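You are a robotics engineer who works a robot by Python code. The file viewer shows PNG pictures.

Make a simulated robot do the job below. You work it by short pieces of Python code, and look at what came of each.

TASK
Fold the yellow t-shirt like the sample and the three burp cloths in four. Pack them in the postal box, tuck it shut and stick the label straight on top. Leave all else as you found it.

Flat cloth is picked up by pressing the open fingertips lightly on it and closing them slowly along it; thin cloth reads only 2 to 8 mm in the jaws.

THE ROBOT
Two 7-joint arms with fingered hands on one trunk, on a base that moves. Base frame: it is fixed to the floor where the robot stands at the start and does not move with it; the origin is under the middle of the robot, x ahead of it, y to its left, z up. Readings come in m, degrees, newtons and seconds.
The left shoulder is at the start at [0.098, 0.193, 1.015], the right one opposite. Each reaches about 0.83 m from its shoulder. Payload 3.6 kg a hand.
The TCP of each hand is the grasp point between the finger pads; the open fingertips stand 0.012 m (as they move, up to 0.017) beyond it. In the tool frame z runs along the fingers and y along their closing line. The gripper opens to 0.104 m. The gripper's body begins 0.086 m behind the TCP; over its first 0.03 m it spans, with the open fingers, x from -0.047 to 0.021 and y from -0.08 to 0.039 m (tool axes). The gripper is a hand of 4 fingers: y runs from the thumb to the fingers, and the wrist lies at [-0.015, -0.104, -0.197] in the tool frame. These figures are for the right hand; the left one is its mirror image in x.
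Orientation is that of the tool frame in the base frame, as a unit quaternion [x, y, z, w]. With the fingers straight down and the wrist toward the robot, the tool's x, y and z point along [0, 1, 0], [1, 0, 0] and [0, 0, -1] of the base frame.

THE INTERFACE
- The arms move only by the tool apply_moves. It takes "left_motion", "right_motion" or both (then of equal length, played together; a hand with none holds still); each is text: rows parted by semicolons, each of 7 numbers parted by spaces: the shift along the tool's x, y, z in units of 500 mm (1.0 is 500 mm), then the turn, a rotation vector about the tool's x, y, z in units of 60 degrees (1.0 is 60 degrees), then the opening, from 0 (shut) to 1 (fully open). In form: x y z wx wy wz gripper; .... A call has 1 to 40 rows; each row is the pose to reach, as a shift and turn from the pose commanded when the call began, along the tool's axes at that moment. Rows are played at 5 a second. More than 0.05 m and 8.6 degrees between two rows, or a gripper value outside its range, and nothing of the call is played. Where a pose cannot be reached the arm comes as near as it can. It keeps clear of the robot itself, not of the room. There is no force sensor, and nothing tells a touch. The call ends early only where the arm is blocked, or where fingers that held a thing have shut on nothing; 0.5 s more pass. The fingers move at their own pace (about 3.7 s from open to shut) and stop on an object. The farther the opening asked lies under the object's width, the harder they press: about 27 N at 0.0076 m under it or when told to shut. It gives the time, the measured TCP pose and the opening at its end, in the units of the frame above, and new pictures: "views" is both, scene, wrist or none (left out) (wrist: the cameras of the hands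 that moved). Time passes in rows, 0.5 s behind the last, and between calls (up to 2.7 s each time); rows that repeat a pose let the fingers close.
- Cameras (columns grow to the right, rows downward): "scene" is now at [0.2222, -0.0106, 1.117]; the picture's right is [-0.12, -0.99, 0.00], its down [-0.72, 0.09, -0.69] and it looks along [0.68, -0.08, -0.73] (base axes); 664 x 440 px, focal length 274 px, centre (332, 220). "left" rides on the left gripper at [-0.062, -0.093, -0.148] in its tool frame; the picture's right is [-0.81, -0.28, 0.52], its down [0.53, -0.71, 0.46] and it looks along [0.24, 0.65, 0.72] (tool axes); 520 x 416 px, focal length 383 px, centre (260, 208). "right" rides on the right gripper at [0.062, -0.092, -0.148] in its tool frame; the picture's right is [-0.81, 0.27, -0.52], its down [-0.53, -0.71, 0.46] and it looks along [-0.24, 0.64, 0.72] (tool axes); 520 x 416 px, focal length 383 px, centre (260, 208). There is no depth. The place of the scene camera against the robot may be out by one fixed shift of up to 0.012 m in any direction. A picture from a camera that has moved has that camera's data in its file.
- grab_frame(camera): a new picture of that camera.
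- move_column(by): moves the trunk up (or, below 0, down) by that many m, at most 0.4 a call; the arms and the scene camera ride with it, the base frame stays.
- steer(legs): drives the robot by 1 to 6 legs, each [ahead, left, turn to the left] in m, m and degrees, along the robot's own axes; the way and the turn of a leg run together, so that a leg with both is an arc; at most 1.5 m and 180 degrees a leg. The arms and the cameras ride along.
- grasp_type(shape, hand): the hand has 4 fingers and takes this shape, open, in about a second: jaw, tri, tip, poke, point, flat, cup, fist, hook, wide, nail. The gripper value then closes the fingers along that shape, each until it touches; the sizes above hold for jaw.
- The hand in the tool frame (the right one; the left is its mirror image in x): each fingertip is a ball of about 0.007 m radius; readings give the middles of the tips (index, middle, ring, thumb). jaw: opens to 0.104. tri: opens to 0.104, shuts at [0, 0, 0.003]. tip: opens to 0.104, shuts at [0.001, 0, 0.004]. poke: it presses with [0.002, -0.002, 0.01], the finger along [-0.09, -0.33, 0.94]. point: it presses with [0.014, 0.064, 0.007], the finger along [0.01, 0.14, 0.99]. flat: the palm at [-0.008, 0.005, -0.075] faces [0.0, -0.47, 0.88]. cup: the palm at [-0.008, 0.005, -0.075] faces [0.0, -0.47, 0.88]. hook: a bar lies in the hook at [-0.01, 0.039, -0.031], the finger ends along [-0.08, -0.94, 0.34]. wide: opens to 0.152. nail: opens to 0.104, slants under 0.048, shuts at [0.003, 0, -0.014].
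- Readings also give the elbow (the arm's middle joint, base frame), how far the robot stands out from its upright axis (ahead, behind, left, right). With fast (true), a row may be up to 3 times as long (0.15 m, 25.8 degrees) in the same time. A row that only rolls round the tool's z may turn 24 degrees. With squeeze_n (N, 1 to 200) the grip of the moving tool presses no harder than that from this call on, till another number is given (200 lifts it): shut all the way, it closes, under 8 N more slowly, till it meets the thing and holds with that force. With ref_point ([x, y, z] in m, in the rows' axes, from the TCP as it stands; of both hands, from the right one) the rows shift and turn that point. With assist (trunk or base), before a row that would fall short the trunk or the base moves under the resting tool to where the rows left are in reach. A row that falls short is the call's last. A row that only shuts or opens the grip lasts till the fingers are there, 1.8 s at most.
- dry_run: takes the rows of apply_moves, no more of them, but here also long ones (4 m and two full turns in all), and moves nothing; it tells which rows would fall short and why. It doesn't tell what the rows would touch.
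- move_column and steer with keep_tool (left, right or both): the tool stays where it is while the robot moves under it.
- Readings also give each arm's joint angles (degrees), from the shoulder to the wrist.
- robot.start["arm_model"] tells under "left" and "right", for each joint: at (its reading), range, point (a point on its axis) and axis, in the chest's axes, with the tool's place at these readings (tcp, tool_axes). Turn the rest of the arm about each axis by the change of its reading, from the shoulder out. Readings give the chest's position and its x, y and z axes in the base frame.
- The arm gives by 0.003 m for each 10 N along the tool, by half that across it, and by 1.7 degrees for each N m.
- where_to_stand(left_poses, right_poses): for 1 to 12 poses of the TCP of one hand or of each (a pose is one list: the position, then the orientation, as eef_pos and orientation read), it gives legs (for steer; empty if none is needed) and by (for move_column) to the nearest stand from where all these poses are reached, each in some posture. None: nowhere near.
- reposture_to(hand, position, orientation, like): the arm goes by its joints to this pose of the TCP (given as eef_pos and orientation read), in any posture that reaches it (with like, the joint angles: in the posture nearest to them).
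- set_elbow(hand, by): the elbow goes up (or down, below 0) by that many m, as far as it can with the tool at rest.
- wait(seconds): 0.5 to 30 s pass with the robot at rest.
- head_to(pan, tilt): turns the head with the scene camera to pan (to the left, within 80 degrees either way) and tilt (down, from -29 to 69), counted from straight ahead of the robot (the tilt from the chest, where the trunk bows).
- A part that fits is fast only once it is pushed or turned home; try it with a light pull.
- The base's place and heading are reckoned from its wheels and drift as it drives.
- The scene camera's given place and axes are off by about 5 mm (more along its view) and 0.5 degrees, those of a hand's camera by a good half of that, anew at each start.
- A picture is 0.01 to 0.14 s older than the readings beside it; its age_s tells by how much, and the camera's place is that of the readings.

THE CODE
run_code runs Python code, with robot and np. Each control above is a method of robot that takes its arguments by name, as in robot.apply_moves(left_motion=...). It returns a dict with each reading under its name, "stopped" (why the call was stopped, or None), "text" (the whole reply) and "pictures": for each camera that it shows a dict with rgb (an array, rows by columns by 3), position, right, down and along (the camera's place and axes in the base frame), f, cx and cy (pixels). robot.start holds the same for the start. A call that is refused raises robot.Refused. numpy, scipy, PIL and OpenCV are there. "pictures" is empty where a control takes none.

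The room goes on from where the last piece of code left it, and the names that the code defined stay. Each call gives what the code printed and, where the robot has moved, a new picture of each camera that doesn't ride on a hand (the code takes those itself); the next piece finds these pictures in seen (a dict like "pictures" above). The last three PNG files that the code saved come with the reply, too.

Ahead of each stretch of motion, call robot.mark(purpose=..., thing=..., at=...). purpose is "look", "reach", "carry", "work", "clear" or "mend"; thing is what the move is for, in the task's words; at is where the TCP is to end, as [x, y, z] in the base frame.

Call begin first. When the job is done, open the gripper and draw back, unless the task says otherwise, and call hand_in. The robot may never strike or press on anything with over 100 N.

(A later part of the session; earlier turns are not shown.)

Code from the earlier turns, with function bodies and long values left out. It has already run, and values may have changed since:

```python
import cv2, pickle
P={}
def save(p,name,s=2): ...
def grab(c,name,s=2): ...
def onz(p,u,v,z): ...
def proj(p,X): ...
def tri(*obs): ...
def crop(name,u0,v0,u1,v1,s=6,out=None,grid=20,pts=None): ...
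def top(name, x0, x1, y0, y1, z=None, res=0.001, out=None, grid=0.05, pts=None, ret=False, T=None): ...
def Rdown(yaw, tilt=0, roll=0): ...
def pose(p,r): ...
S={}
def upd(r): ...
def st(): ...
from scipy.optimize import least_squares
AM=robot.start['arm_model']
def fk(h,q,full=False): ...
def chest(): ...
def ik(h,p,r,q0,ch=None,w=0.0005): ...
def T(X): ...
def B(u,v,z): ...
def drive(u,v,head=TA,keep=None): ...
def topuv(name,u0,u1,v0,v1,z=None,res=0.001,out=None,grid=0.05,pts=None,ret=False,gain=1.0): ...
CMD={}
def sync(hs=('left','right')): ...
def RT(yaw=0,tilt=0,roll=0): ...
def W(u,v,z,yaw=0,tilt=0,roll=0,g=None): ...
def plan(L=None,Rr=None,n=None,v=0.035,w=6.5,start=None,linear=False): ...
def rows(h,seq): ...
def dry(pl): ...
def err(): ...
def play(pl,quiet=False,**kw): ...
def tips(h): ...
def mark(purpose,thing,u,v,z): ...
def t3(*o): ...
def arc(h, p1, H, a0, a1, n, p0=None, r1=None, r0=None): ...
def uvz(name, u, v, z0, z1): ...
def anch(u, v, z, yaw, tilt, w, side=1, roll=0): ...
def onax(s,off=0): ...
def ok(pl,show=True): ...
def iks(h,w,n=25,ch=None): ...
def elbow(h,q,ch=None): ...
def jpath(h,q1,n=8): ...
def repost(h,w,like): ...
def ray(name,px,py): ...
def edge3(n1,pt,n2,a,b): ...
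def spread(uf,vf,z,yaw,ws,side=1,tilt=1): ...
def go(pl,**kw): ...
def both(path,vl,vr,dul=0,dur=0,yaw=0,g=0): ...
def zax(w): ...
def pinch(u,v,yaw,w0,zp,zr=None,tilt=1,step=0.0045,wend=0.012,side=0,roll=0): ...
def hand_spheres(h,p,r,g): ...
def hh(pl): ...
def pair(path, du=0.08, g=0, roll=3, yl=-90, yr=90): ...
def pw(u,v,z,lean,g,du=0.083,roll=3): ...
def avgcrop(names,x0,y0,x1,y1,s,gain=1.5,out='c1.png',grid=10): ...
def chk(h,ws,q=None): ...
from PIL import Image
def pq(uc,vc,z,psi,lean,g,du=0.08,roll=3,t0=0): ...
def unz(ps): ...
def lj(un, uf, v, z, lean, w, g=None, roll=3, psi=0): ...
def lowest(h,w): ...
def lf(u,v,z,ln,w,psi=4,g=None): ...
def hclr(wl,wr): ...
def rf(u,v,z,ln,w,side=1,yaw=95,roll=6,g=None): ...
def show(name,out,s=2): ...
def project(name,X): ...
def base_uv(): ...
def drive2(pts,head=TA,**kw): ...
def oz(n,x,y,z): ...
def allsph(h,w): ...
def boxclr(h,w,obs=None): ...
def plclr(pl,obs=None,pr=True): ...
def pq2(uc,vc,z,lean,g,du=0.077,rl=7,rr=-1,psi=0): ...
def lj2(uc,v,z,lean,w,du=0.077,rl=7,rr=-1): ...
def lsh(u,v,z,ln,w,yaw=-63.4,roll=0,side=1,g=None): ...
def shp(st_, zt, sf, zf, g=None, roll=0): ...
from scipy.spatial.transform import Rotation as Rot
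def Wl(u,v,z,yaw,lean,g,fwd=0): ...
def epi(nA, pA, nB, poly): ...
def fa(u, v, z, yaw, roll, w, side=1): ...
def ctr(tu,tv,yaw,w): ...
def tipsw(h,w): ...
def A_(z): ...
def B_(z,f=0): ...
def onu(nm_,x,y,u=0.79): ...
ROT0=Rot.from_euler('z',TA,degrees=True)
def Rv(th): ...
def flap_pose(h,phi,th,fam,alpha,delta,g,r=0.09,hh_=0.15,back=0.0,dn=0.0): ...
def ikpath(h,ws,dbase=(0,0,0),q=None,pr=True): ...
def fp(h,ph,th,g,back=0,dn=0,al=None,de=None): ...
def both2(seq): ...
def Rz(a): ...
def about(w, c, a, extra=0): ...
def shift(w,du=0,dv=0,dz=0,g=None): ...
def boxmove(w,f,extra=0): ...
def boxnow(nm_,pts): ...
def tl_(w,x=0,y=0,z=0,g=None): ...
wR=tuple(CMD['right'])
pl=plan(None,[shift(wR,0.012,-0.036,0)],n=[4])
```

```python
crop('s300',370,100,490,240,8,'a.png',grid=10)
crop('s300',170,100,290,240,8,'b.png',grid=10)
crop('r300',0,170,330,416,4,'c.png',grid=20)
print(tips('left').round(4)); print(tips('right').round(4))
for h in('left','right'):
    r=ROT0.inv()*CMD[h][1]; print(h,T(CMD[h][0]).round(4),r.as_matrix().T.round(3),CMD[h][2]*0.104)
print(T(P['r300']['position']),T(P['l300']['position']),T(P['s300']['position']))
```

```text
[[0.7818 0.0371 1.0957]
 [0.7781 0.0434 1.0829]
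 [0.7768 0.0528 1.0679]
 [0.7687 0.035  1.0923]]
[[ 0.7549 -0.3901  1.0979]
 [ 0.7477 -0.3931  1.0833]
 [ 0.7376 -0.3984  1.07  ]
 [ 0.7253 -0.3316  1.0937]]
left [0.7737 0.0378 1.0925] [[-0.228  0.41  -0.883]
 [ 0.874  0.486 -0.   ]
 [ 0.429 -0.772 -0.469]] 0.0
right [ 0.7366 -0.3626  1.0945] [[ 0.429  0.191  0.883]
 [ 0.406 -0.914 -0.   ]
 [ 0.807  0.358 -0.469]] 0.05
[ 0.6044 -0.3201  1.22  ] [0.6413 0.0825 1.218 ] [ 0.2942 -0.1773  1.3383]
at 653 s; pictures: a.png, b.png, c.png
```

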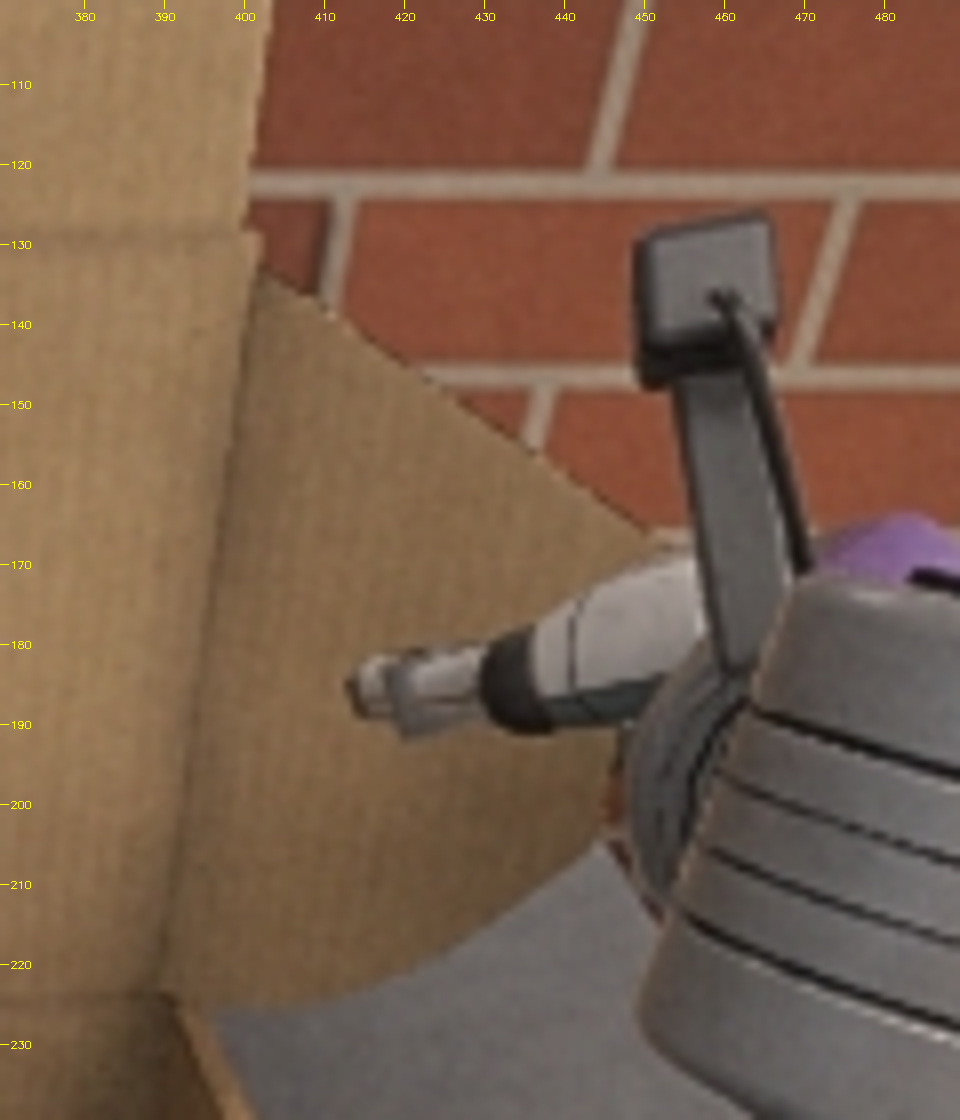

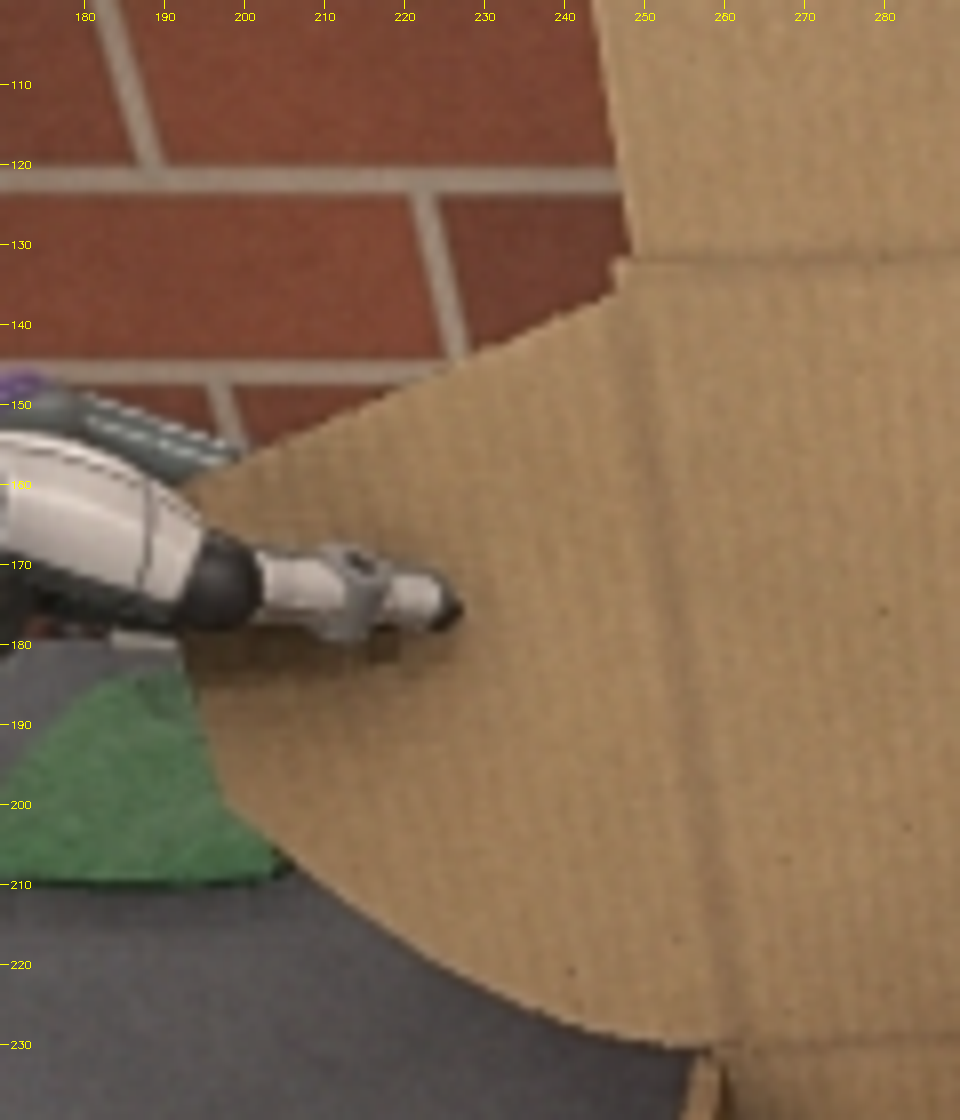

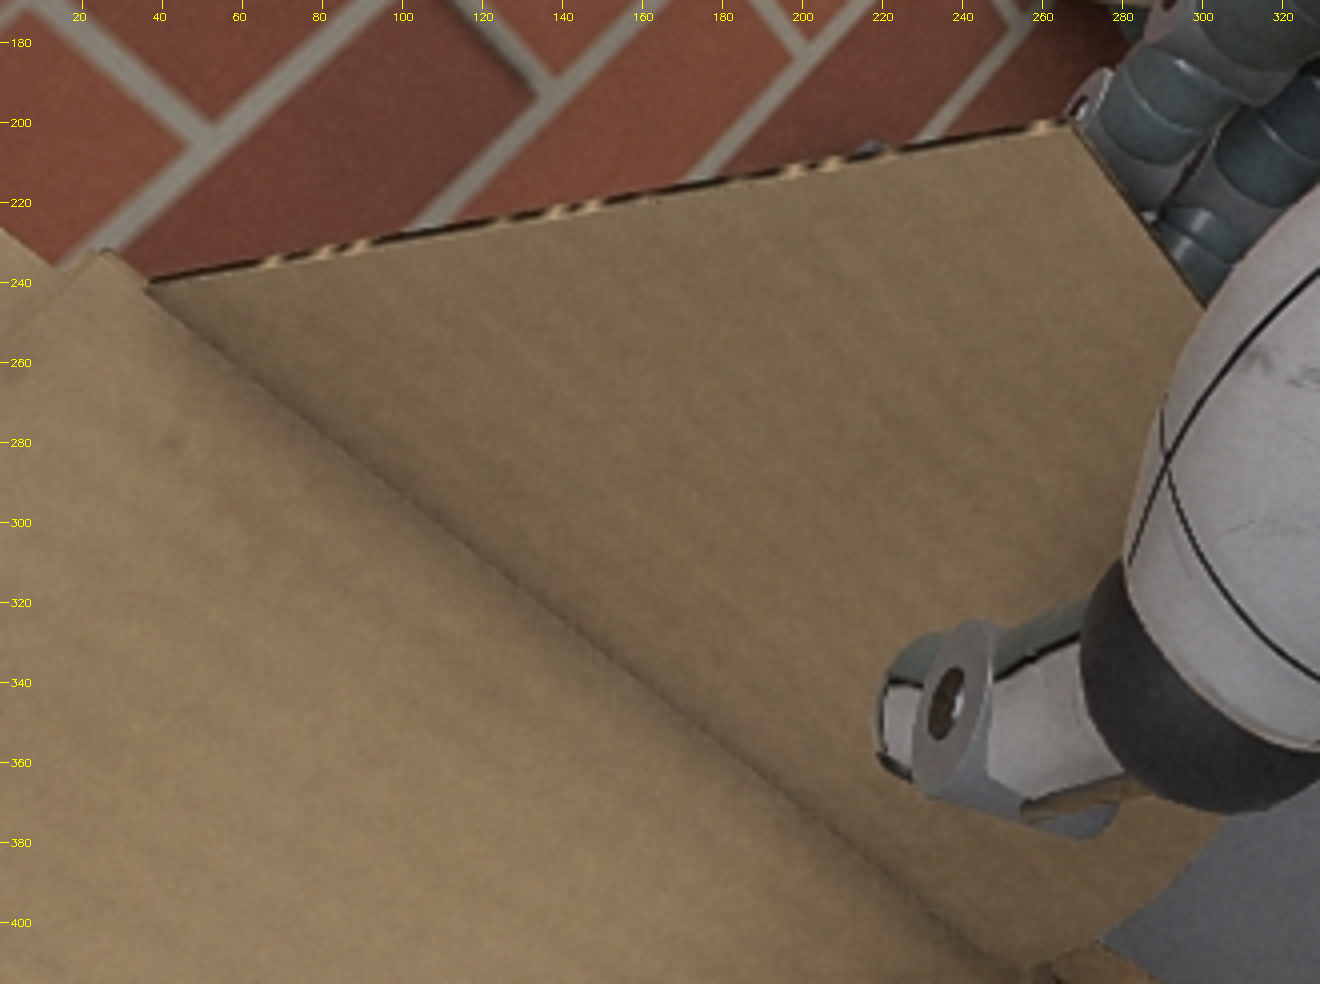

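```python
GEO=dict(D=0.225,Wo=0.160,Wc=0.149,L=0.22,hs=0.21,rf=0.112,h1=0.173,h0=0.09,Tk=0.083,zh=0.946)
def bx2t(bp,p):
    return Rz(bp['psi']).apply(p)+np.array([bp['u'],bp['v'],bp.get('z',GEO['zh'])])
def lid2t(bp,p): return bx2t(bp,Rv(bp['th']).apply(p))
def flap2t(bp,h,r,hh_,n=0,G=None):
    G=G or GEO; s=1 if h=='left' else -1; ph=np.radians(bp['pl' if s==1 else 'pr'])
    return lid2t(bp,np.array([-np.sin(ph)*r+np.cos(ph)*n,s*(G['Wc']+np.cos(ph)*r+np.sin(ph)*n),hh_]))
def tuck2t(bp,y,r,n=0,G=None):
    G=G or GEO; ph=np.radians(bp.get('pt',0))
    return lid2t(bp,np.array([-np.sin(ph)*r+np.cos(ph)*n,y,G['L']+np.cos(ph)*r+np.sin(ph)*n]))
def bpt(bp,k,G=None):
    G=G or GEO
    s=1 if k[-1]=='L' else -1; h='left' if s==1 else 'right'; k=k[:-1]
    if k=='F': return bx2t(bp,[-G['D'],s*G['Wo'],0])
    if k=='Fb': return bx2t(bp,[-G['D'],s*G['Wo'],0.823-GEO['zh']])
    if k=='B': return bx2t(bp,[0,s*G['Wo'],0])
    if k=='top': return lid2t(bp,[0,s*G['Wc'],G['L']])
    if k=='fs': return flap2t(bp,h,0,G['hs'],G=G)
    if k=='fu': return flap2t(bp,h,G['rf'],G['h1'],G=G)
    if k=='fl': return flap2t(bp,h,G['rf'],G['h0'],G=G)
    if k=='hb': return lid2t(bp,[0,s*G['Wc'],0])
SOFF=np.array([0.005,0,0.])
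def pj(nm_,X):
    X=np.array(X,float)+(SOFF if nm_.startswith('s') else 0)
    return np.array(proj(nm_,B(*X)))
def fitbox(obs,bp0,free,geo=(),soff=False,pr=True):
    global SOFF
    so0=SOFF.copy()
    def unpack(x):
        bp=dict(bp0); G=dict(GEO)
        for i,k in enumerate(free): bp[k]=x[i]
        for i,k in enumerate(geo): G[k]=x[len(free)+i]
        return bp,G,(x[-3:] if soff else so0)
    def f(x):
        global SOFF
        bp,G,SOFF=unpack(x); r=[]
        for nm_,k,px,py in obs: r+=list(pj(nm_,bpt(bp,k,G))-[px,py])
        r+=[(G[k]-GEO[k])/0.005 for k in geo]
        if soff: r+=list((SOFF-so0)/0.004)
        return np.array(r)
    x0=np.array([bp0[k] for k in free]+[GEO[k] for k in geo]+(list(so0) if soff else []),float)
    s=least_squares(f,x0,x_scale=[0.01 if abs(a)<1.0 and k in('u','v','z') else 1 for k,a in zip(free,x0)]+[0.01]*(len(x0)-len(free)))
    bp,G,so=unpack(s.x); res=f(s.x); SOFF=so0
    if pr:
        print({k:round(float(v),4) for k,v in bp.items()}); 
        if geo: print({k:round(float(G[k]),4) for k in geo})
        if soff: print('soff',np.round(so,4))
        print([(o[0],o[1],np.round(res[2*i:2*i+2],1).tolist()) for i,o in enumerate(obs)])
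    return bp,G,so
crop('s300',225,290,265,365,10,'a.png',grid=5); crop('s300',405,285,445,355,10,'b.png',grid=5); crop('l300',420,185,480,235,10,'c.png',grid=10)
```

```text
at 653 s; pictures: a.png, b.png, c.png
```

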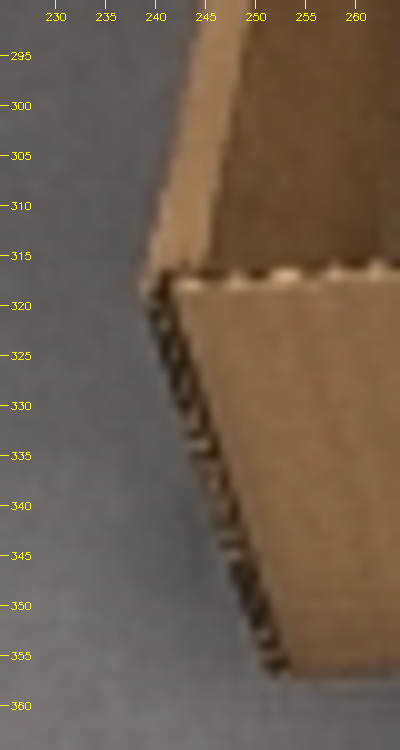

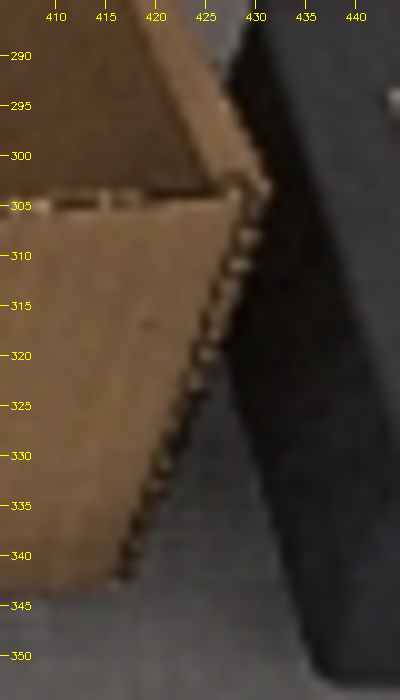

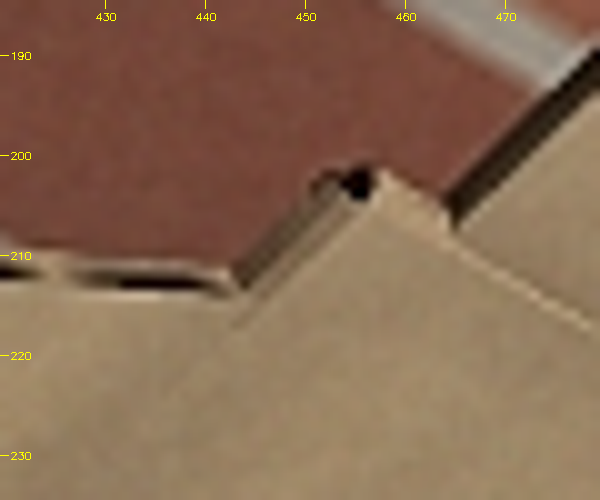

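```python
obs=[('s300','FL',238.3,318.7),('s300','FR',431.7,303.7),('s300','FbL',250.5,357.3),('s300','FbR',418,342.5),
('s300','topL',246.2,131.5),('s300','topR',401.8,128.8),('s300','fsL',246.7,136.2),('s300','fsR',402.3,132.7),('s300','flL',197.5,199.8),
('s300','BL',256.3,230.8),('s300','BR',394.5,223.8),
('r300','topR',25.5,232.5),('r300','fsR',36.5,241),('r300','fuR',266.8,201.5),
('l300','topL',456.5,204.5),('l300','fsL',444,214),('l300','flL',122.5,305)]
BP=dict(u=0.80,v=-0.167,psi=5,th=-2,pl=18,pr=50)
bp,G,so=fitbox(obs,BP,['u','v','psi','th','pl','pr'],geo=('D','Wo','Wc','L','hs','rf','h1','h0'),soff=True)
for h in('left','right'): print(h,flap2t(bp,h,0,0.145,G=G).round(4),flap2t(bp,h,G['rf'],0.145,G=G).round(4))
```

```text
{'u': 0.7945, 'v': -0.1695, 'psi': 3.928, 'th': -4.8687, 'pl': 9.1618, 'pr': 55.461}
{'D': 0.2251, 'Wo': 0.1593, 'Wc': 0.1463, 'L': 0.2169, 'hs': 0.2099, 'rf': 0.117, 'h1': 0.1736, 'h0': 0.0909}
soff [0.0002 0.0006 0.0077]
[('s300', 'FL', [-1.6, -1.9]), ('s300', 'FR', [-1.0, 1.1]), ('s300', 'FbL', [-0.3, -0.9]), ('s300', 'FbR', [-0.8, 2.2]), ('s300', 'topL', [1.2, 0.8]), ('s300', 'topR', [0.2, -0.1]), ('s300', 'fsL', [1.3, -0.1]), ('s300', 'fsR', [-0.8, -0.3]), ('s300', 'flL', [0.3, -0.0]), ('s300', 'BL', [1.1, -0.6]), ('s300', 'BR', [1.3, 0.3]), ('r300', 'topR', [-2.1, -2.6]), ('r300', 'fsR', [-1.7, -2.0]), ('r300', 'fuR', [0.0, 0.0]), ('l300', 'topL', [-2.5, 1.6]), ('l300', 'fsL', [-0.6, 2.9]), ('l300', 'flL', [0.0, 0.0])]
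left [ 0.7968 -0.0227  1.0905] [0.7703 0.0912 1.0921]
right [ 0.8168 -0.3145  1.0905] [ 0.7256 -0.3873  1.0987]
at 653 s; pictures: none, as the robot has not moved
```

```python
CAL={'s':np.zeros(6),'l':np.zeros(6),'r':np.zeros(6)}   # camera-frame shift (m) and turn (deg)
def pj(nm_,X,cal=None):
    cal=cal or CAL; p=P[nm_]; c=cal[nm_[0]]
    M=np.array([p['right'],p['down'],p['along']],float)
    Y=M@(B(*X)-np.array(p['position']))-c[:3]
    Y=Rot.from_rotvec(np.radians(c[3:])).apply(Y)
    return np.array([p['cx']+p['f']*Y[0]/Y[2],p['cy']+p['f']*Y[1]/Y[2]])
def fitbox(obs,bp0,free,geo=(),cams='',pr=True,fixed=()):
    def unpack(x):
        bp=dict(bp0); G=dict(GEO); cal={k:v.copy() for k,v in CAL.items()}
        for i,k in enumerate(free): bp[k]=x[i]
        for i,k in enumerate(geo): G[k]=x[len(free)+i]
        o=len(free)+len(geo)
        for i,k in enumerate(cams): cal[k]=x[o+6*i:o+6*i+6]
        return bp,G,cal
    def f(x):
        bp,G,cal=unpack(x); r=[]
        for nm_,k,px,py in obs: r+=list((pj(nm_,bpt(bp,k,G) if isinstance(k,str) else k(bp,G) if callable(k) else k,cal)-[px,py])/0.7)
        r+=[(G[k]-GEO[k])/0.004 for k in geo]
        for k in cams: r+=list(cal[k]/(np.array([.006,.006,.008,.4,.4,.4]) if k=='s' else np.array([.002,.002,.003,.2,.2,.2])))
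        return np.array(r)
    x0=np.array([bp0[k] for k in free]+[GEO[k] for k in geo]+[a for k in cams for a in CAL[k]],float)
    sc=[0.01 if k in('u','v','z') else 1 for k in free]+[0.01]*len(geo)+[.01,.01,.01,1,1,1]*len(cams)
    s=least_squares(f,x0,x_scale=sc); bp,G,cal=unpack(s.x); res=f(s.x)*0.7
    if pr:
        print({k:round(float(v),4) for k,v in bp.items()})
        if geo: print({k:round(float(G[k]),4) for k in geo})
        for k in cams: print(k,np.round(cal[k],4))
        print([(o[0],o[1] if isinstance(o[1],str) else '.',np.round(res[2*i:2*i+2],1).tolist()) for i,o in enumerate(obs)])
    return bp,G,cal
bp,G,cal=fitbox(obs,BP,['u','v','psi','th','pl','pr'],geo=('D','Wo','Wc','L','hs','rf','h1','h0'),cams='slr')
for h in('left','right'): print(h,flap2t(bp,h,0,0.145,G=G).round(4),flap2t(bp,h,G['rf'],0.145,G=G).round(4))
def overlay(nm_,bp,out,box=None,s=3,G=None,cal=None,hands=True):
    G=G or GEO; im=Image.fromarray(P[nm_]['rgb'])
    if box is None: box=(0,0,im.width,im.height)
    im=im.crop(box).resize(((box[2]-box[0])*s,(box[3]-box[1])*s),Image.BICUBIC); a=np.array(im)
    def q(X): p=pj(nm_,X,cal); return (int(np.clip((p[0]-box[0]+.5)*s,-9999,9999)),int(np.clip((p[1]-box[1]+.5)*s,-9999,9999)))
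    def poly(Xs,c):
        for X,Y in zip(Xs[:-1],Xs[1:]): cv2.line(a,q(X),q(Y),c,1)
    poly([bpt(bp,k,G) for k in('BL','FL','FR','BR','BL')],(0,255,0)); poly([bpt(bp,k,G) for k in('FL','FbL','FbR','FR')],(0,255,0))
    poly([bpt(bp,k,G) for k in('hbL','topL','topR','hbR')],(0,255,255))
    for e in 'LR': poly([bpt(bp,k+e,G) for k in('fs','fu','fl','hb')],(255,0,255))
    w=G['Wc']-0.003; poly([tuck2t(bp,w,0,G=G),tuck2t(bp,w,G['Tk'],G=G),tuck2t(bp,-w,G['Tk'],G=G),tuck2t(bp,-w,0,G=G)],(255,255,0))
    if hands:
        for h in('left','right'):
            for X in tips(h): cv2.circle(a,q(X),3,(255,0,0),-1)
    Image.fromarray(a).save(out)
overlay('s300',bp,'a.png',(170,70,490,370),4,G,cal); overlay('r300',bp,'b.png',None,2,G,cal); overlay('l300',bp,'c.png',None,2,G,cal)
```

```text
{'u': 0.7952, 'v': -0.1682, 'psi': 5.0645, 'th': -4.2042, 'pl': 7.5945, 'pr': 52.2032}
{'D': 0.2256, 'Wo': 0.1603, 'Wc': 0.1474, 'L': 0.2183, 'hs': 0.2114, 'rf': 0.1142, 'h1': 0.1716, 'h0': 0.0914}
s [-0.0028  0.0036  0.0031  0.2153 -0.3315  0.3136]
l [-0.0004  0.0012 -0.0004  0.0524  0.0113 -0.0065]
r [-0.0017 -0.0019 -0.0014 -0.0625  0.07   -0.0419]
[('s300', 'FL', [-0.2, -0.5]), ('s300', 'FR', [0.0, -0.1]), ('s300', 'FbL', [0.4, 0.1]), ('s300', 'FbR', [-0.3, 0.5]), ('s300', 'topL', [-0.2, 0.8]), ('s300', 'topR', [0.5, -0.1]), ('s300', 'fsL', [-0.1, -0.1]), ('s300', 'fsR', [-0.5, -0.3]), ('s300', 'flL', [0.1, 0.0]), ('s300', 'BL', [-0.1, -0.1]), ('s300', 'BR', [0.4, -0.2]), ('r300', 'topR', [-0.1, -0.2]), ('r300', 'fsR', [0.1, 0.1]), ('r300', 'fuR', [-0.0, 0.0]), ('l300', 'topL', [-0.8, -0.7]), ('l300', 'fsL', [0.8, 0.8]), ('l300', 'flL', [-0.0, -0.0])]
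left [ 0.7927 -0.0204  1.0906] [0.7678 0.0911 1.0917]
right [ 0.8188 -0.3141  1.0906] [ 0.7353 -0.3918  1.0972]
at 653 s; pictures: a.png, b.png, c.png
```

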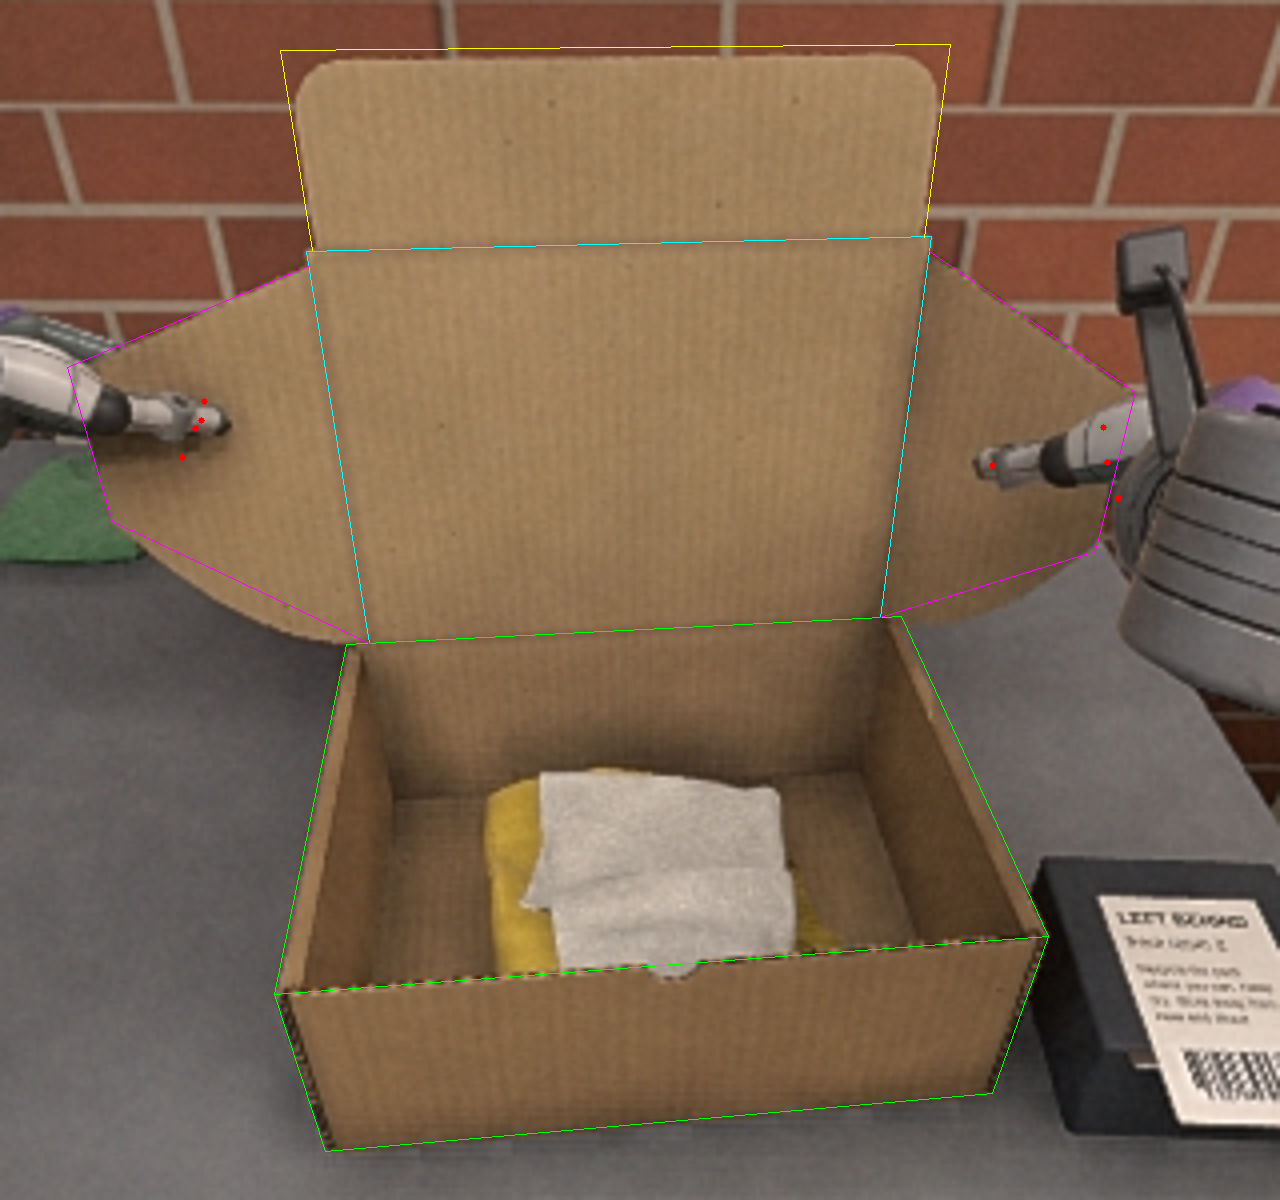

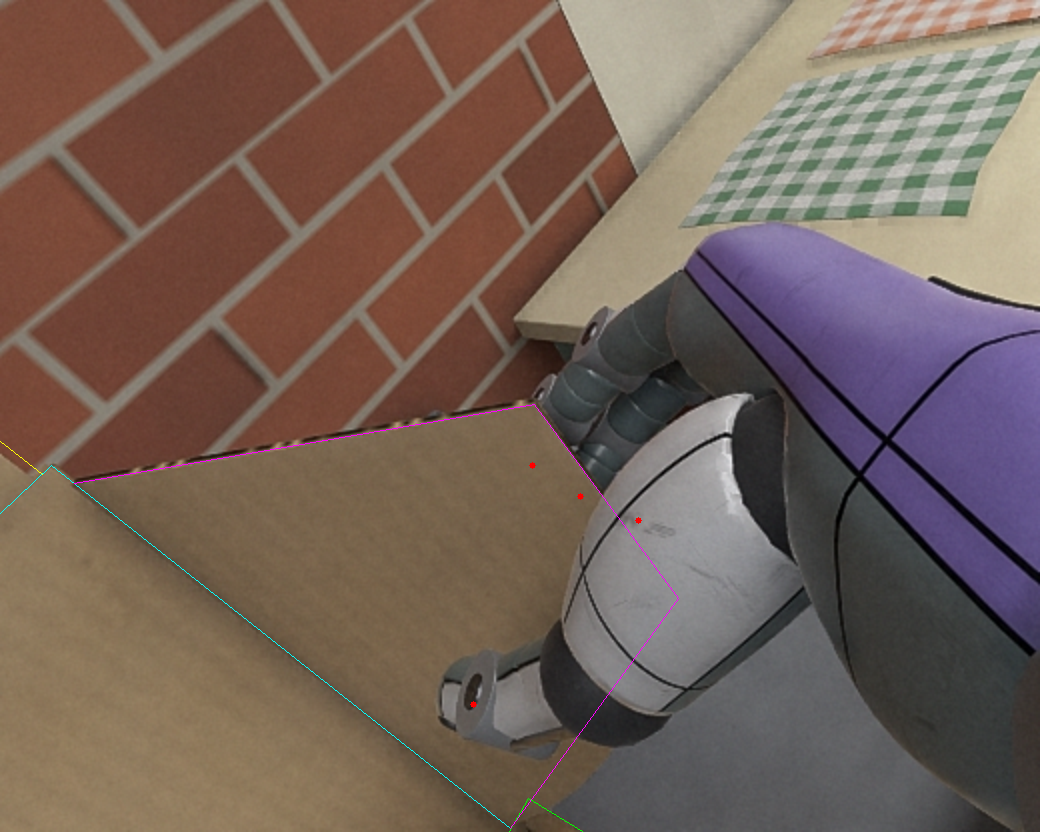

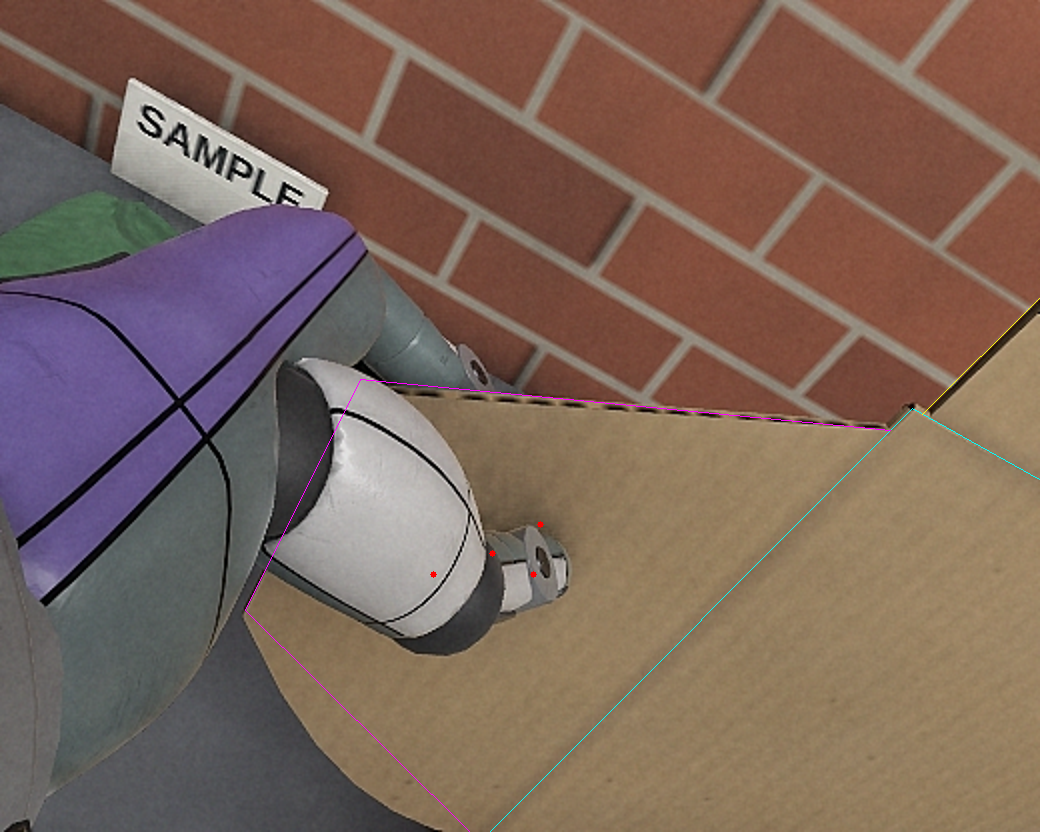

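```python
def leftpinch(bp,G): return None
GEO.update({k:G[k] for k in G}); GEO['Tk']=0.078
CAL={k:v.copy() for k,v in cal.items()}
BP=dict(bp); BP['pt']=0
# flap outline from the left flap
def onflap(nm_,px,py,bp,h):
    s=least_squares(lambda x: pj(nm_,flap2t(bp,h,x[0],x[1]))-[px,py],[0.05,0.1],x_scale=0.01); return s.x
OUT=np.array([onflap('s300',x,y,BP,'left') for x,y in((255,230.7),(245,229.5),(235,226.5),(225,222),(215,215),(205,207),(197.5,199.8))])
print(OUT.round(4),np.degrees(np.arctan2(OUT[:,1],OUT[:,0])).round(0))
def gp(h,bp,r,hh_,alpha,delta,g,back=0,dn=0):
    s=1 if h=='left' else -1; phi=bp['pl' if s==1 else 'pr']; c,sn=np.cos(np.radians(phi)),np.sin(np.radians(phi))
    e=np.array([-sn,s*c,0]); nrm=np.array([c,s*sn,0]); up=np.array([0,0,1.])
    a=np.radians(alpha); z=-e*np.cos(a)-up*np.sin(a)
    Rl=Rot.from_rotvec(up*np.radians(s*delta))*Rot.from_matrix(np.c_[np.cross(nrm,z),nrm,z])
    Rw=ROT0*Rz(bp['psi'])*Rv(bp['th'])*Rl
    p=B(*flap2t(bp,h,r,hh_,0.0015+dn))-Rw.apply([0,0,0.0035+back])
    return (p,Rw,g/0.104)
def pinchpt(h): return T(CMD[h][0]+CMD[h][1].apply([0,0,0.0035]))
def flapco(bp,h,X):
    s=least_squares(lambda x: flap2t(bp,h,*x)-X,[0.05,0.1,0],x_scale=0.01); return s.x
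print('left pinch in flap coords',flapco(BP,'left',pinchpt('left')).round(4))
for X in tips('left'): print('L',flapco(BP,'left',X).round(4))
for X in tips('right'): print('R',flapco(BP,'right',X).round(4))
print({h:np.round(AM[h]['range']).tolist() for h in AM})
for psi in (5,0):
  for eq in (70,74,78,82):
    b=dict(BP,psi=psi,pl=96,pr=96,th=-2)
    wl=gp('left',b,0.061,0.145,28,eq-96,0); wr=gp('right',b,0.061,0.145,28,eq-96,0)
    print(psi,eq,hh({'left':[wl],'right':[wr]}).round(3)); chk('left',[wl]); chk('right',[wr])
```

```text
[[0.0152 0.0015]
 [0.0359 0.0078]
 [0.0553 0.0187]
 [0.0733 0.0329]
 [0.0895 0.0526]
 [0.1044 0.0737]
 [0.1144 0.0916]] [ 5. 12. 19. 24. 30. 35. 39.]
left pinch in flap coords [ 0.058   0.1443 -0.0049]
L [0.0585 0.1497 0.0015]
L [0.0653 0.1367 0.0003]
L [0.0747 0.1216 0.0021]
L [ 0.0593  0.1453 -0.0114]
R [0.0988 0.1471 0.0121]
R [0.1053 0.132  0.01  ]
R [0.1155 0.118  0.0077]
R [ 0.0805  0.1411 -0.0507]
{'left': [[-66.0, 170.0], [-23.0, 147.0], [-147.0, 147.0], [2.0, 144.0], [-164.0, 164.0], [-115.0, 115.0], [-172.0, 172.0]], 'right': [[-66.0, 170.0], [-23.0, 147.0], [-147.0, 147.0], [2.0, 144.0], [-164.0, 164.0], [-115.0, 115.0], [-172.0, 172.0]]}
5 70 [0.112]
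left [ 0.724 -0.03   1.095] [  70.   24.  -42.  117.  -12. -104.  128.] 0.0
right [ 0.749 -0.316  1.095] [ 99.  42. -77. 114.  15. -89. 154.] 0.0
5 74 [0.083]
left [ 0.724 -0.03   1.095] [  69.   20.  -41.  115.  -18. -107.  126.] 0.0
right [ 0.749 -0.316  1.095] [ 99.  39. -78. 112.  14. -94. 155.] 0.0
5 78 [0.054]
left [ 0.724 -0.031  1.095] [  68.   15.  -39.  112.  -24. -109.  124.] 0.0
right [ 0.749 -0.316  1.095] [ 99.  37. -78. 111.  13. -99. 157.] 0.0
5 82 [0.026]
left [ 0.724 -0.031  1.095] [  69.   13.  -40.  110.  -28. -111.  125.] 0.0
right [ 0.749 -0.316  1.095] [ 100.   34.  -78.  109.   12. -103.  159.] 0.0
0 70 [0.112]
left [ 0.737 -0.025  1.095] [ 72.  30. -44. 116.  -4. -98. 130.] 0.0
right [ 0.737 -0.312  1.095] [ 99.  39. -78. 115.  14. -97. 157.] 0.0
0 74 [0.083]
left [ 0.737 -0.025  1.095] [  72.   26.  -44.  115.   -8. -102.  130.] 0.0
right [ 0.737 -0.312  1.095] [  99.   36.  -78.  113.   13. -102.  158.] 0.0
0 78 [0.054]
left [ 0.736 -0.025  1.095] [  71.   22.  -42.  113.  -14. -105.  128.] 0.0
right [ 0.736 -0.311  1.095] [  99.   33.  -78.  111.   12. -107.  160.] 0.0
0 82 [0.026]
left [ 0.736 -0.025  1.095] [  68.   15.  -37.  110.  -23. -106.  123.] 0.0
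right [ 0.736 -0.311  1.095] [  99.   31.  -78.  109.   12. -111.  161.] 0.0
at 653 s; pictures: none, as the robot has not moved
```

```python
def fitbox(obs,bp0,free,geo=(),cams='',pr=True,extra=None):
    def unpack(x):
        bp=dict(bp0); G=dict(GEO); cal={k:v.copy() for k,v in CAL.items()}
        for i,k in enumerate(free): bp[k]=x[i]
        for i,k in enumerate(geo): G[k]=x[len(free)+i]
        o=len(free)+len(geo)
        for i,k in enumerate(cams): cal[k]=x[o+6*i:o+6*i+6]
        return bp,G,cal
    def f(x):
        bp,G,cal=unpack(x); r=[]
        for nm_,k,px,py in obs: r+=list((pj(nm_,bpt(bp,k,G) if isinstance(k,str) else k(bp,G) if callable(k) else k,cal)-[px,py])/0.7)
        r+=[(G[k]-GEO[k])/0.004 for k in geo]
        for k in cams: r+=list(cal[k]/(np.array([.006,.006,.008,.4,.4,.4]) if k=='s' else np.array([.002,.002,.003,.2,.2,.2])))
        if extra: r+=list(extra(bp,G))
        return np.array(r)
    x0=np.array([bp0[k] for k in free]+[GEO[k] for k in geo]+[a for k in cams for a in CAL[k]],float)
    sc=[0.01 if k in('u','v','z') else 1 for k in free]+[0.01]*len(geo)+[.01,.01,.01,1,1,1]*len(cams)
    s=least_squares(f,x0,x_scale=sc); bp,G,cal=unpack(s.x); res=f(s.x)*0.7
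    if pr:
        print({k:round(float(v),4) for k,v in bp.items()})
        if geo: print({k:round(float(G[k]),4) for k in geo})
        for k in cams: print(k,np.round(cal[k],4))
        print([(o[0],o[1] if isinstance(o[1],str) else '.',np.round(res[2*i:2*i+2],1).tolist()) for i,o in enumerate(obs)])
        if extra: print('extra',np.round(extra(bp,G),2))
    return bp,G,cal
def nfl(bp,G,h,X):
    o=flap2t(bp,h,0,0,0,G); n=flap2t(bp,h,0,0,1,G)-o; return (X-o)@n
tl0,tr0=tips('left'),tips('right')
ex=lambda bp,G:[(nfl(bp,G,'left',(tl0[:3].mean(0)+tl0[3])/2)-0.0015)/0.0008,(nfl(bp,G,'right',tr0[1])-0.0095)/0.0015]
bp,G,cal=fitbox(obs,BP,['u','v','psi','th','pl','pr'],geo=('D','Wo','Wc','L','hs','rf','h1','h0'),cams='slr',extra=ex)
GEO.update(G); CAL={k:v.copy() for k,v in cal.items()}; BP=dict(bp)
print('left pinch',flapco(BP,'left',pinchpt('left')).round(4))
for X in tips('left'): print('L',flapco(BP,'left',X).round(4))
for X in tips('right'): print('R',flapco(BP,'right',X).round(4))
```

```text
{'u': 0.794, 'v': -0.1676, 'psi': 5.4054, 'th': -3.2963, 'pl': 8.7946, 'pr': 51.0422, 'pt': 0.0}
{'D': 0.2257, 'Wo': 0.1603, 'Wc': 0.1468, 'L': 0.2189, 'hs': 0.212, 'rf': 0.113, 'h1': 0.1719, 'h0': 0.0948}
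s [-0.0013  0.0044  0.0022  0.2005 -0.1652  0.4674]
l [ 0.0005  0.0037 -0.0029  0.1487 -0.011   0.0709]
r [-0.001  -0.0012 -0.0039 -0.034   0.0708 -0.0102]
[('s300', 'FL', [-0.2, -0.3]), ('s300', 'FR', [0.1, -0.2]), ('s300', 'FbL', [0.4, 0.3]), ('s300', 'FbR', [-0.2, 0.3]), ('s300', 'topL', [-0.3, 0.9]), ('s300', 'topR', [0.6, 0.0]), ('s300', 'fsL', [-0.2, 0.0]), ('s300', 'fsR', [-0.4, -0.2]), ('s300', 'flL', [0.1, -0.5]), ('s300', 'BL', [-0.2, -0.1]), ('s300', 'BR', [0.2, -0.3]), ('r300', 'topR', [-0.2, -0.2]), ('r300', 'fsR', [-0.0, 0.2]), ('r300', 'fuR', [0.1, -0.1]), ('l300', 'topL', [-0.7, -0.7]), ('l300', 'fsL', [0.7, 0.7]), ('l300', 'flL', [-0.0, 0.2])]
extra [-0.84  0.24]
left pinch [0.0574 0.1446 0.0009]
L [0.0577 0.1499 0.0075]
L [0.0646 0.137  0.0062]
L [0.074  0.1219 0.008 ]
L [ 0.0589  0.1457 -0.0056]
R [0.098  0.1482 0.0122]
R [0.1046 0.1332 0.0099]
R [0.1148 0.1193 0.0071]
R [ 0.078   0.1426 -0.0502]
at 653 s; pictures: none, as the robot has not moved
```

```python
def boxpts(bp,flaps=True,step=0.006):
    G=GEO; pts={}
    xs=np.arange(-G['D'],0.0001,step); ys=np.arange(-G['Wo'],G['Wo']+1e-4,step)
    rim=[[x,s*y,z] for x in xs for s in(1,-1) for y in(G['Wo'],G['Wo']-0.009) for z in (0,-0.01,-0.025,-0.05)]+[[x,y,z] for y in ys for x in(-G['D'],) for z in(0,-0.01,-0.025,-0.05,-0.08)]+[[0.003,y,z] for y in ys for z in np.arange(-0.12,0.001,0.01)]
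    pts['rim']=bx2t(bp,np.array(rim))
    yl=np.arange(-G['Wc'],G['Wc']+1e-4,step*1.5)
    pts['lid']=lid2t(bp,np.array([[0,y,z] for y in yl for z in np.arange(0,G['L']+1e-4,step*1.5)]))
    pts['tuck']=np.array([tuck2t(bp,y,r) for y in yl[::2] for r in np.linspace(0,G['Tk'],9)])
    if flaps:
        for h in('left','right'):
            a=[]
            for r in np.linspace(0,G['rf'],20):
                lo=np.interp(r,OUT[:,0],OUT[:,1]); hi=G['hs']+(G['h1']-G['hs'])*r/G['rf']
                a+=[flap2t(bp,h,r,z,0.0015) for z in np.arange(lo,hi,step)]
            pts[h]=np.array(a)
    return pts
def clr(h,w,bp,keys=('rim','lid','tuck'),skip=(),pts=None):
    A=hand_spheres(h,*w); pts=pts or boxpts(bp,flaps=any(k in('left','right') for k in keys)); out={}
    idx=np.array([i for i in range(len(A)) if i not in skip])
    for k in keys:
        d=np.linalg.norm(A[idx,None,:3]-pts[k][None],axis=2).min(1)-A[idx,3]; out[k]=(round(float(d.min()),3),int(idx[d.argmin()]))
    return out
def squared(bp,psi,du=0):
    c=bx2t(bp,[0,GEO['Wc'],0]); o=c-Rz(psi).apply([0,GEO['Wc'],0]); return dict(bp,u=o[0]+du,v=o[1],psi=psi)
for psi in (5.4,1):
    ql=np.array([70,24,-42,117,-12,-104,128.]); qr=None; L_=[];R_=[]
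    for th in (-2,10,20,30,40,45):
        b=dict(squared(BP,psi),pl=96,pr=96,th=th); al=28+0.5*max(th,0)
        wl=gp('left',b,0.0574,0.1446,al,-21,0); wr=gp('right',b,0.059,0.1446,al,-21,0); L_.append(wl); R_.append(wr)
        pts=boxpts(b)
        print(psi,th,T(wl[0]).round(3),T(wr[0]).round(3),hh({'left':[wl],'right':[wr]}).round(3),clr('right',wr,b,pts=pts),clr('right',wr,b,('right',),skip=(0,1,10,11,20,21,30),pts=pts))
    ikpath('left',L_,q=ql); ikpath('right',R_)
```

```text
5.4 -2 [ 0.726 -0.03   1.094] [ 0.751 -0.315  1.094] [0.075] {'rim': (0.117, 20), 'lid': (0.048, 0), 'tuck': (0.081, 0)} {'right': (0.002, 31)}
5.4 10 [ 0.696 -0.033  1.08 ] [ 0.722 -0.318  1.08 ] [0.071] {'rim': (0.101, 20), 'lid': (0.047, 0), 'tuck': (0.08, 1)} {'right': (0.002, 31)}
5.4 20 [ 0.674 -0.035  1.063] [ 0.7   -0.32   1.063] [0.066] {'rim': (0.084, 20), 'lid': (0.047, 0), 'tuck': (0.079, 1)} {'right': (0.002, 31)}
5.4 30 [ 0.656 -0.037  1.043] [ 0.681 -0.322  1.043] [0.061] {'rim': (0.064, 20), 'lid': (0.046, 0), 'tuck': (0.078, 2)} {'right': (0.003, 31)}
5.4 40 [ 0.641 -0.039  1.021] [ 0.667 -0.323  1.019] [0.055] {'rim': (0.041, 20), 'lid': (0.046, 0), 'tuck': (0.076, 2)} {'right': (0.003, 31)}
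5.4 45 [ 0.635 -0.039  1.008] [ 0.661 -0.324  1.007] [0.051] {'rim': (0.028, 20), 'lid': (0.046, 0), 'tuck': (0.075, 2)} {'right': (0.003, 31)}
[[  71   21  -44  114  -16 -109  130    0]
 [  66   24  -49  120  -25 -107  135    0]
 [  61   26  -54  123  -34 -106  140    0]
 [  57   28  -59  123  -43 -105  146    0]
 [  54   29  -64  120  -52 -104  153    0]
 [  53   29  -66  118  -56 -103  157    0]]
[[  99   39  -78  112   14  -94  156    0]
 [  95   41  -82  119    2  -97  162    0]
 [  91   43  -86  123   -9  -99  167    0]
 [  85   43  -88  123  -21 -101  170    0]
 [  73   42  -84  121  -35  -99  170    0]
 [  67   41  -80  119  -42  -97  170    0]]
1 -2 [ 0.725 -0.026  1.094] [ 0.729 -0.312  1.094] [0.075] {'rim': (0.117, 20), 'lid': (0.048, 0), 'tuck': (0.081, 0)} {'right': (0.002, 31)}
1 10 [ 0.696 -0.027  1.08 ] [ 0.699 -0.313  1.08 ] [0.071] {'rim': (0.101, 20), 'lid': (0.047, 0), 'tuck': (0.08, 1)} {'right': (0.002, 31)}
1 20 [ 0.674 -0.027  1.063] [ 0.677 -0.313  1.063] [0.066] {'rim': (0.084, 20), 'lid': (0.047, 0), 'tuck': (0.079, 1)} {'right': (0.002, 31)}
1 30 [ 0.655 -0.028  1.043] [ 0.659 -0.313  1.043] [0.061] {'rim': (0.064, 20), 'lid': (0.046, 0), 'tuck': (0.078, 2)} {'right': (0.003, 31)}
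1 40 [ 0.64  -0.028  1.021] [ 0.644 -0.313  1.019] [0.055] {'rim': (0.041, 20), 'lid': (0.046, 0), 'tuck': (0.076, 2)} {'right': (0.003, 31)}
1 45 [ 0.634 -0.028  1.008] [ 0.638 -0.313  1.007] [0.051] {'rim': (0.028, 20), 'lid': (0.046, 0), 'tuck': (0.075, 2)} {'right': (0.003, 31)}
[[  70   24  -42  116  -12 -105  128    0]
 [  64   28  -47  123  -22 -102  134    0]
 [  59   30  -51  126  -31 -100  139    0]
 [  54   32  -56  126  -41  -98  146    0]
 [  50   33  -60  123  -50  -97  153    0]
 [  49   33  -62  121  -55  -96  157    0]]
[[  99   37  -78  115   13 -103  159    0]
 [  95   39  -83  122    1 -107  165    0]
 [  92   39  -88  125   -9 -110  169    0]
 [  85   39  -90  125  -22 -111  170    0]
 [  76   38  -89  123  -35 -110  170    0]
 [  70   37  -87  120  -42 -109  170    0]]
at 653 s; pictures: none, as the robot has not moved
```

```python
def gpa(h,bp,r,hh_,al,de,w,side=1):
    return tl_(gp(h,bp,r,hh_,al,de,0),y=-side*max(w-0.002,0)/2,g=w)
ws=[gpa('right',BP,0.080,0.1435,25,17,0.034),gpa('right',BP,0.062,0.1446,25,13,0.014),gpa('right',BP,0.059,0.1446,25,11,0.0)]
pts=boxpts(BP)
for w in [tuple(CMD['right'])]+ws:
    print([flapco(BP,'right',X).round(4).tolist() for X in tipsw('right',w)],clr('right',w,BP,('right','lid'),skip=(0,10,20,30),pts=pts))
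chk('right',ws)
pl=plan(None,ws+[None],n=[4,4,3,1]); print(ok(pl))
```

```text
[[0.0974, 0.1484, 0.0118], [0.1038, 0.1328, 0.0097], [0.1141, 0.1196, 0.0072], [0.078, 0.1422, -0.0503]] {'right': (0.004, 11), 'lid': (0.095, 31)}
[[0.0798, 0.1488, 0.0099], [0.0864, 0.1333, 0.0079], [0.0968, 0.1201, 0.0058], [0.0688, 0.1439, -0.0379]] {'right': (0.0, 21), 'lid': (0.081, 31)}
[[0.061, 0.1499, 0.01], [0.0678, 0.1344, 0.0084], [0.0785, 0.1211, 0.007], [0.0578, 0.1449, -0.0191]] {'right': (0.002, 21), 'lid': (0.063, 31)}
[[0.0574, 0.1498, 0.0089], [0.0645, 0.1344, 0.0076], [0.0751, 0.1212, 0.0065], [0.0579, 0.1448, -0.0064]] {'right': (0.002, 21), 'lid': (0.059, 31)}
right [ 0.75  -0.357  1.095] [ 98.  51. -76. 115.  15. -79. 153.] 0.0
right [ 0.767 -0.354  1.095] [ 98.  51. -76. 111.  17. -72. 150.] 0.0
right [ 0.772 -0.357  1.095] [ 98.  51. -76. 110.  18. -68. 148.] 0.0
True
at 653 s; pictures: scene
```

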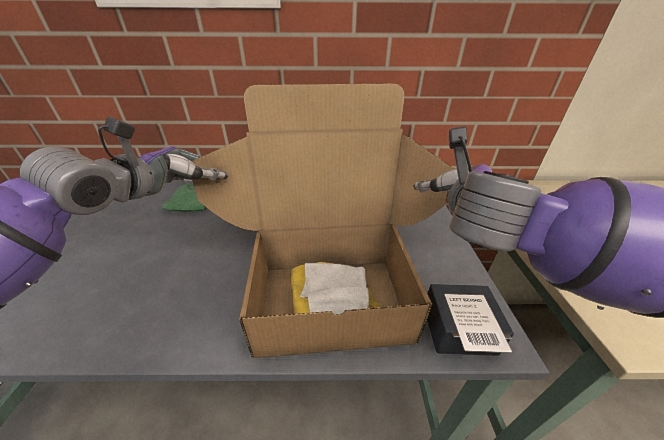

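```python
mark('reach','right side flap of the postal box',*T(ws[-1][0]))
go(pl,squeeze_n=20)
print(S['right_width'],S['left_width'])
grab('scene','s301',2); grab('right','r301',2)
for X in tips('right'): print('R',flapco(BP,'right',X).round(4))
overlay('s301',BP,'a.png',(170,70,490,370),3)
```

```text
["right joints allow a turn about the tool's z of: [100.0, -80.0]"]
rows 12 clock 656.0
left at [0.7726 0.0382 1.0929] off mm [-1.1  0.4  0.4] deg 0.16 w 0.0042 jaw q [71.8, 53.8, -37.5, 97.2, 55.8, -40.6, 84.3]
right at [ 0.7713 -0.3576  1.0965] off mm [-1.1 -0.6  1.9] deg 0.6 w 0.0102 jaw q [97.2, 51.5, -75.1, 110.4, 17.3, -68.2, 148.1]
0.0102 0.0042
R [0.0597 0.1523 0.0116]
R [0.067  0.1368 0.0107]
R [0.0773 0.1234 0.0116]
R [ 0.063   0.1505 -0.0022]
at 656 s; pictures: scene, s301.png, r301.png, a.png
```

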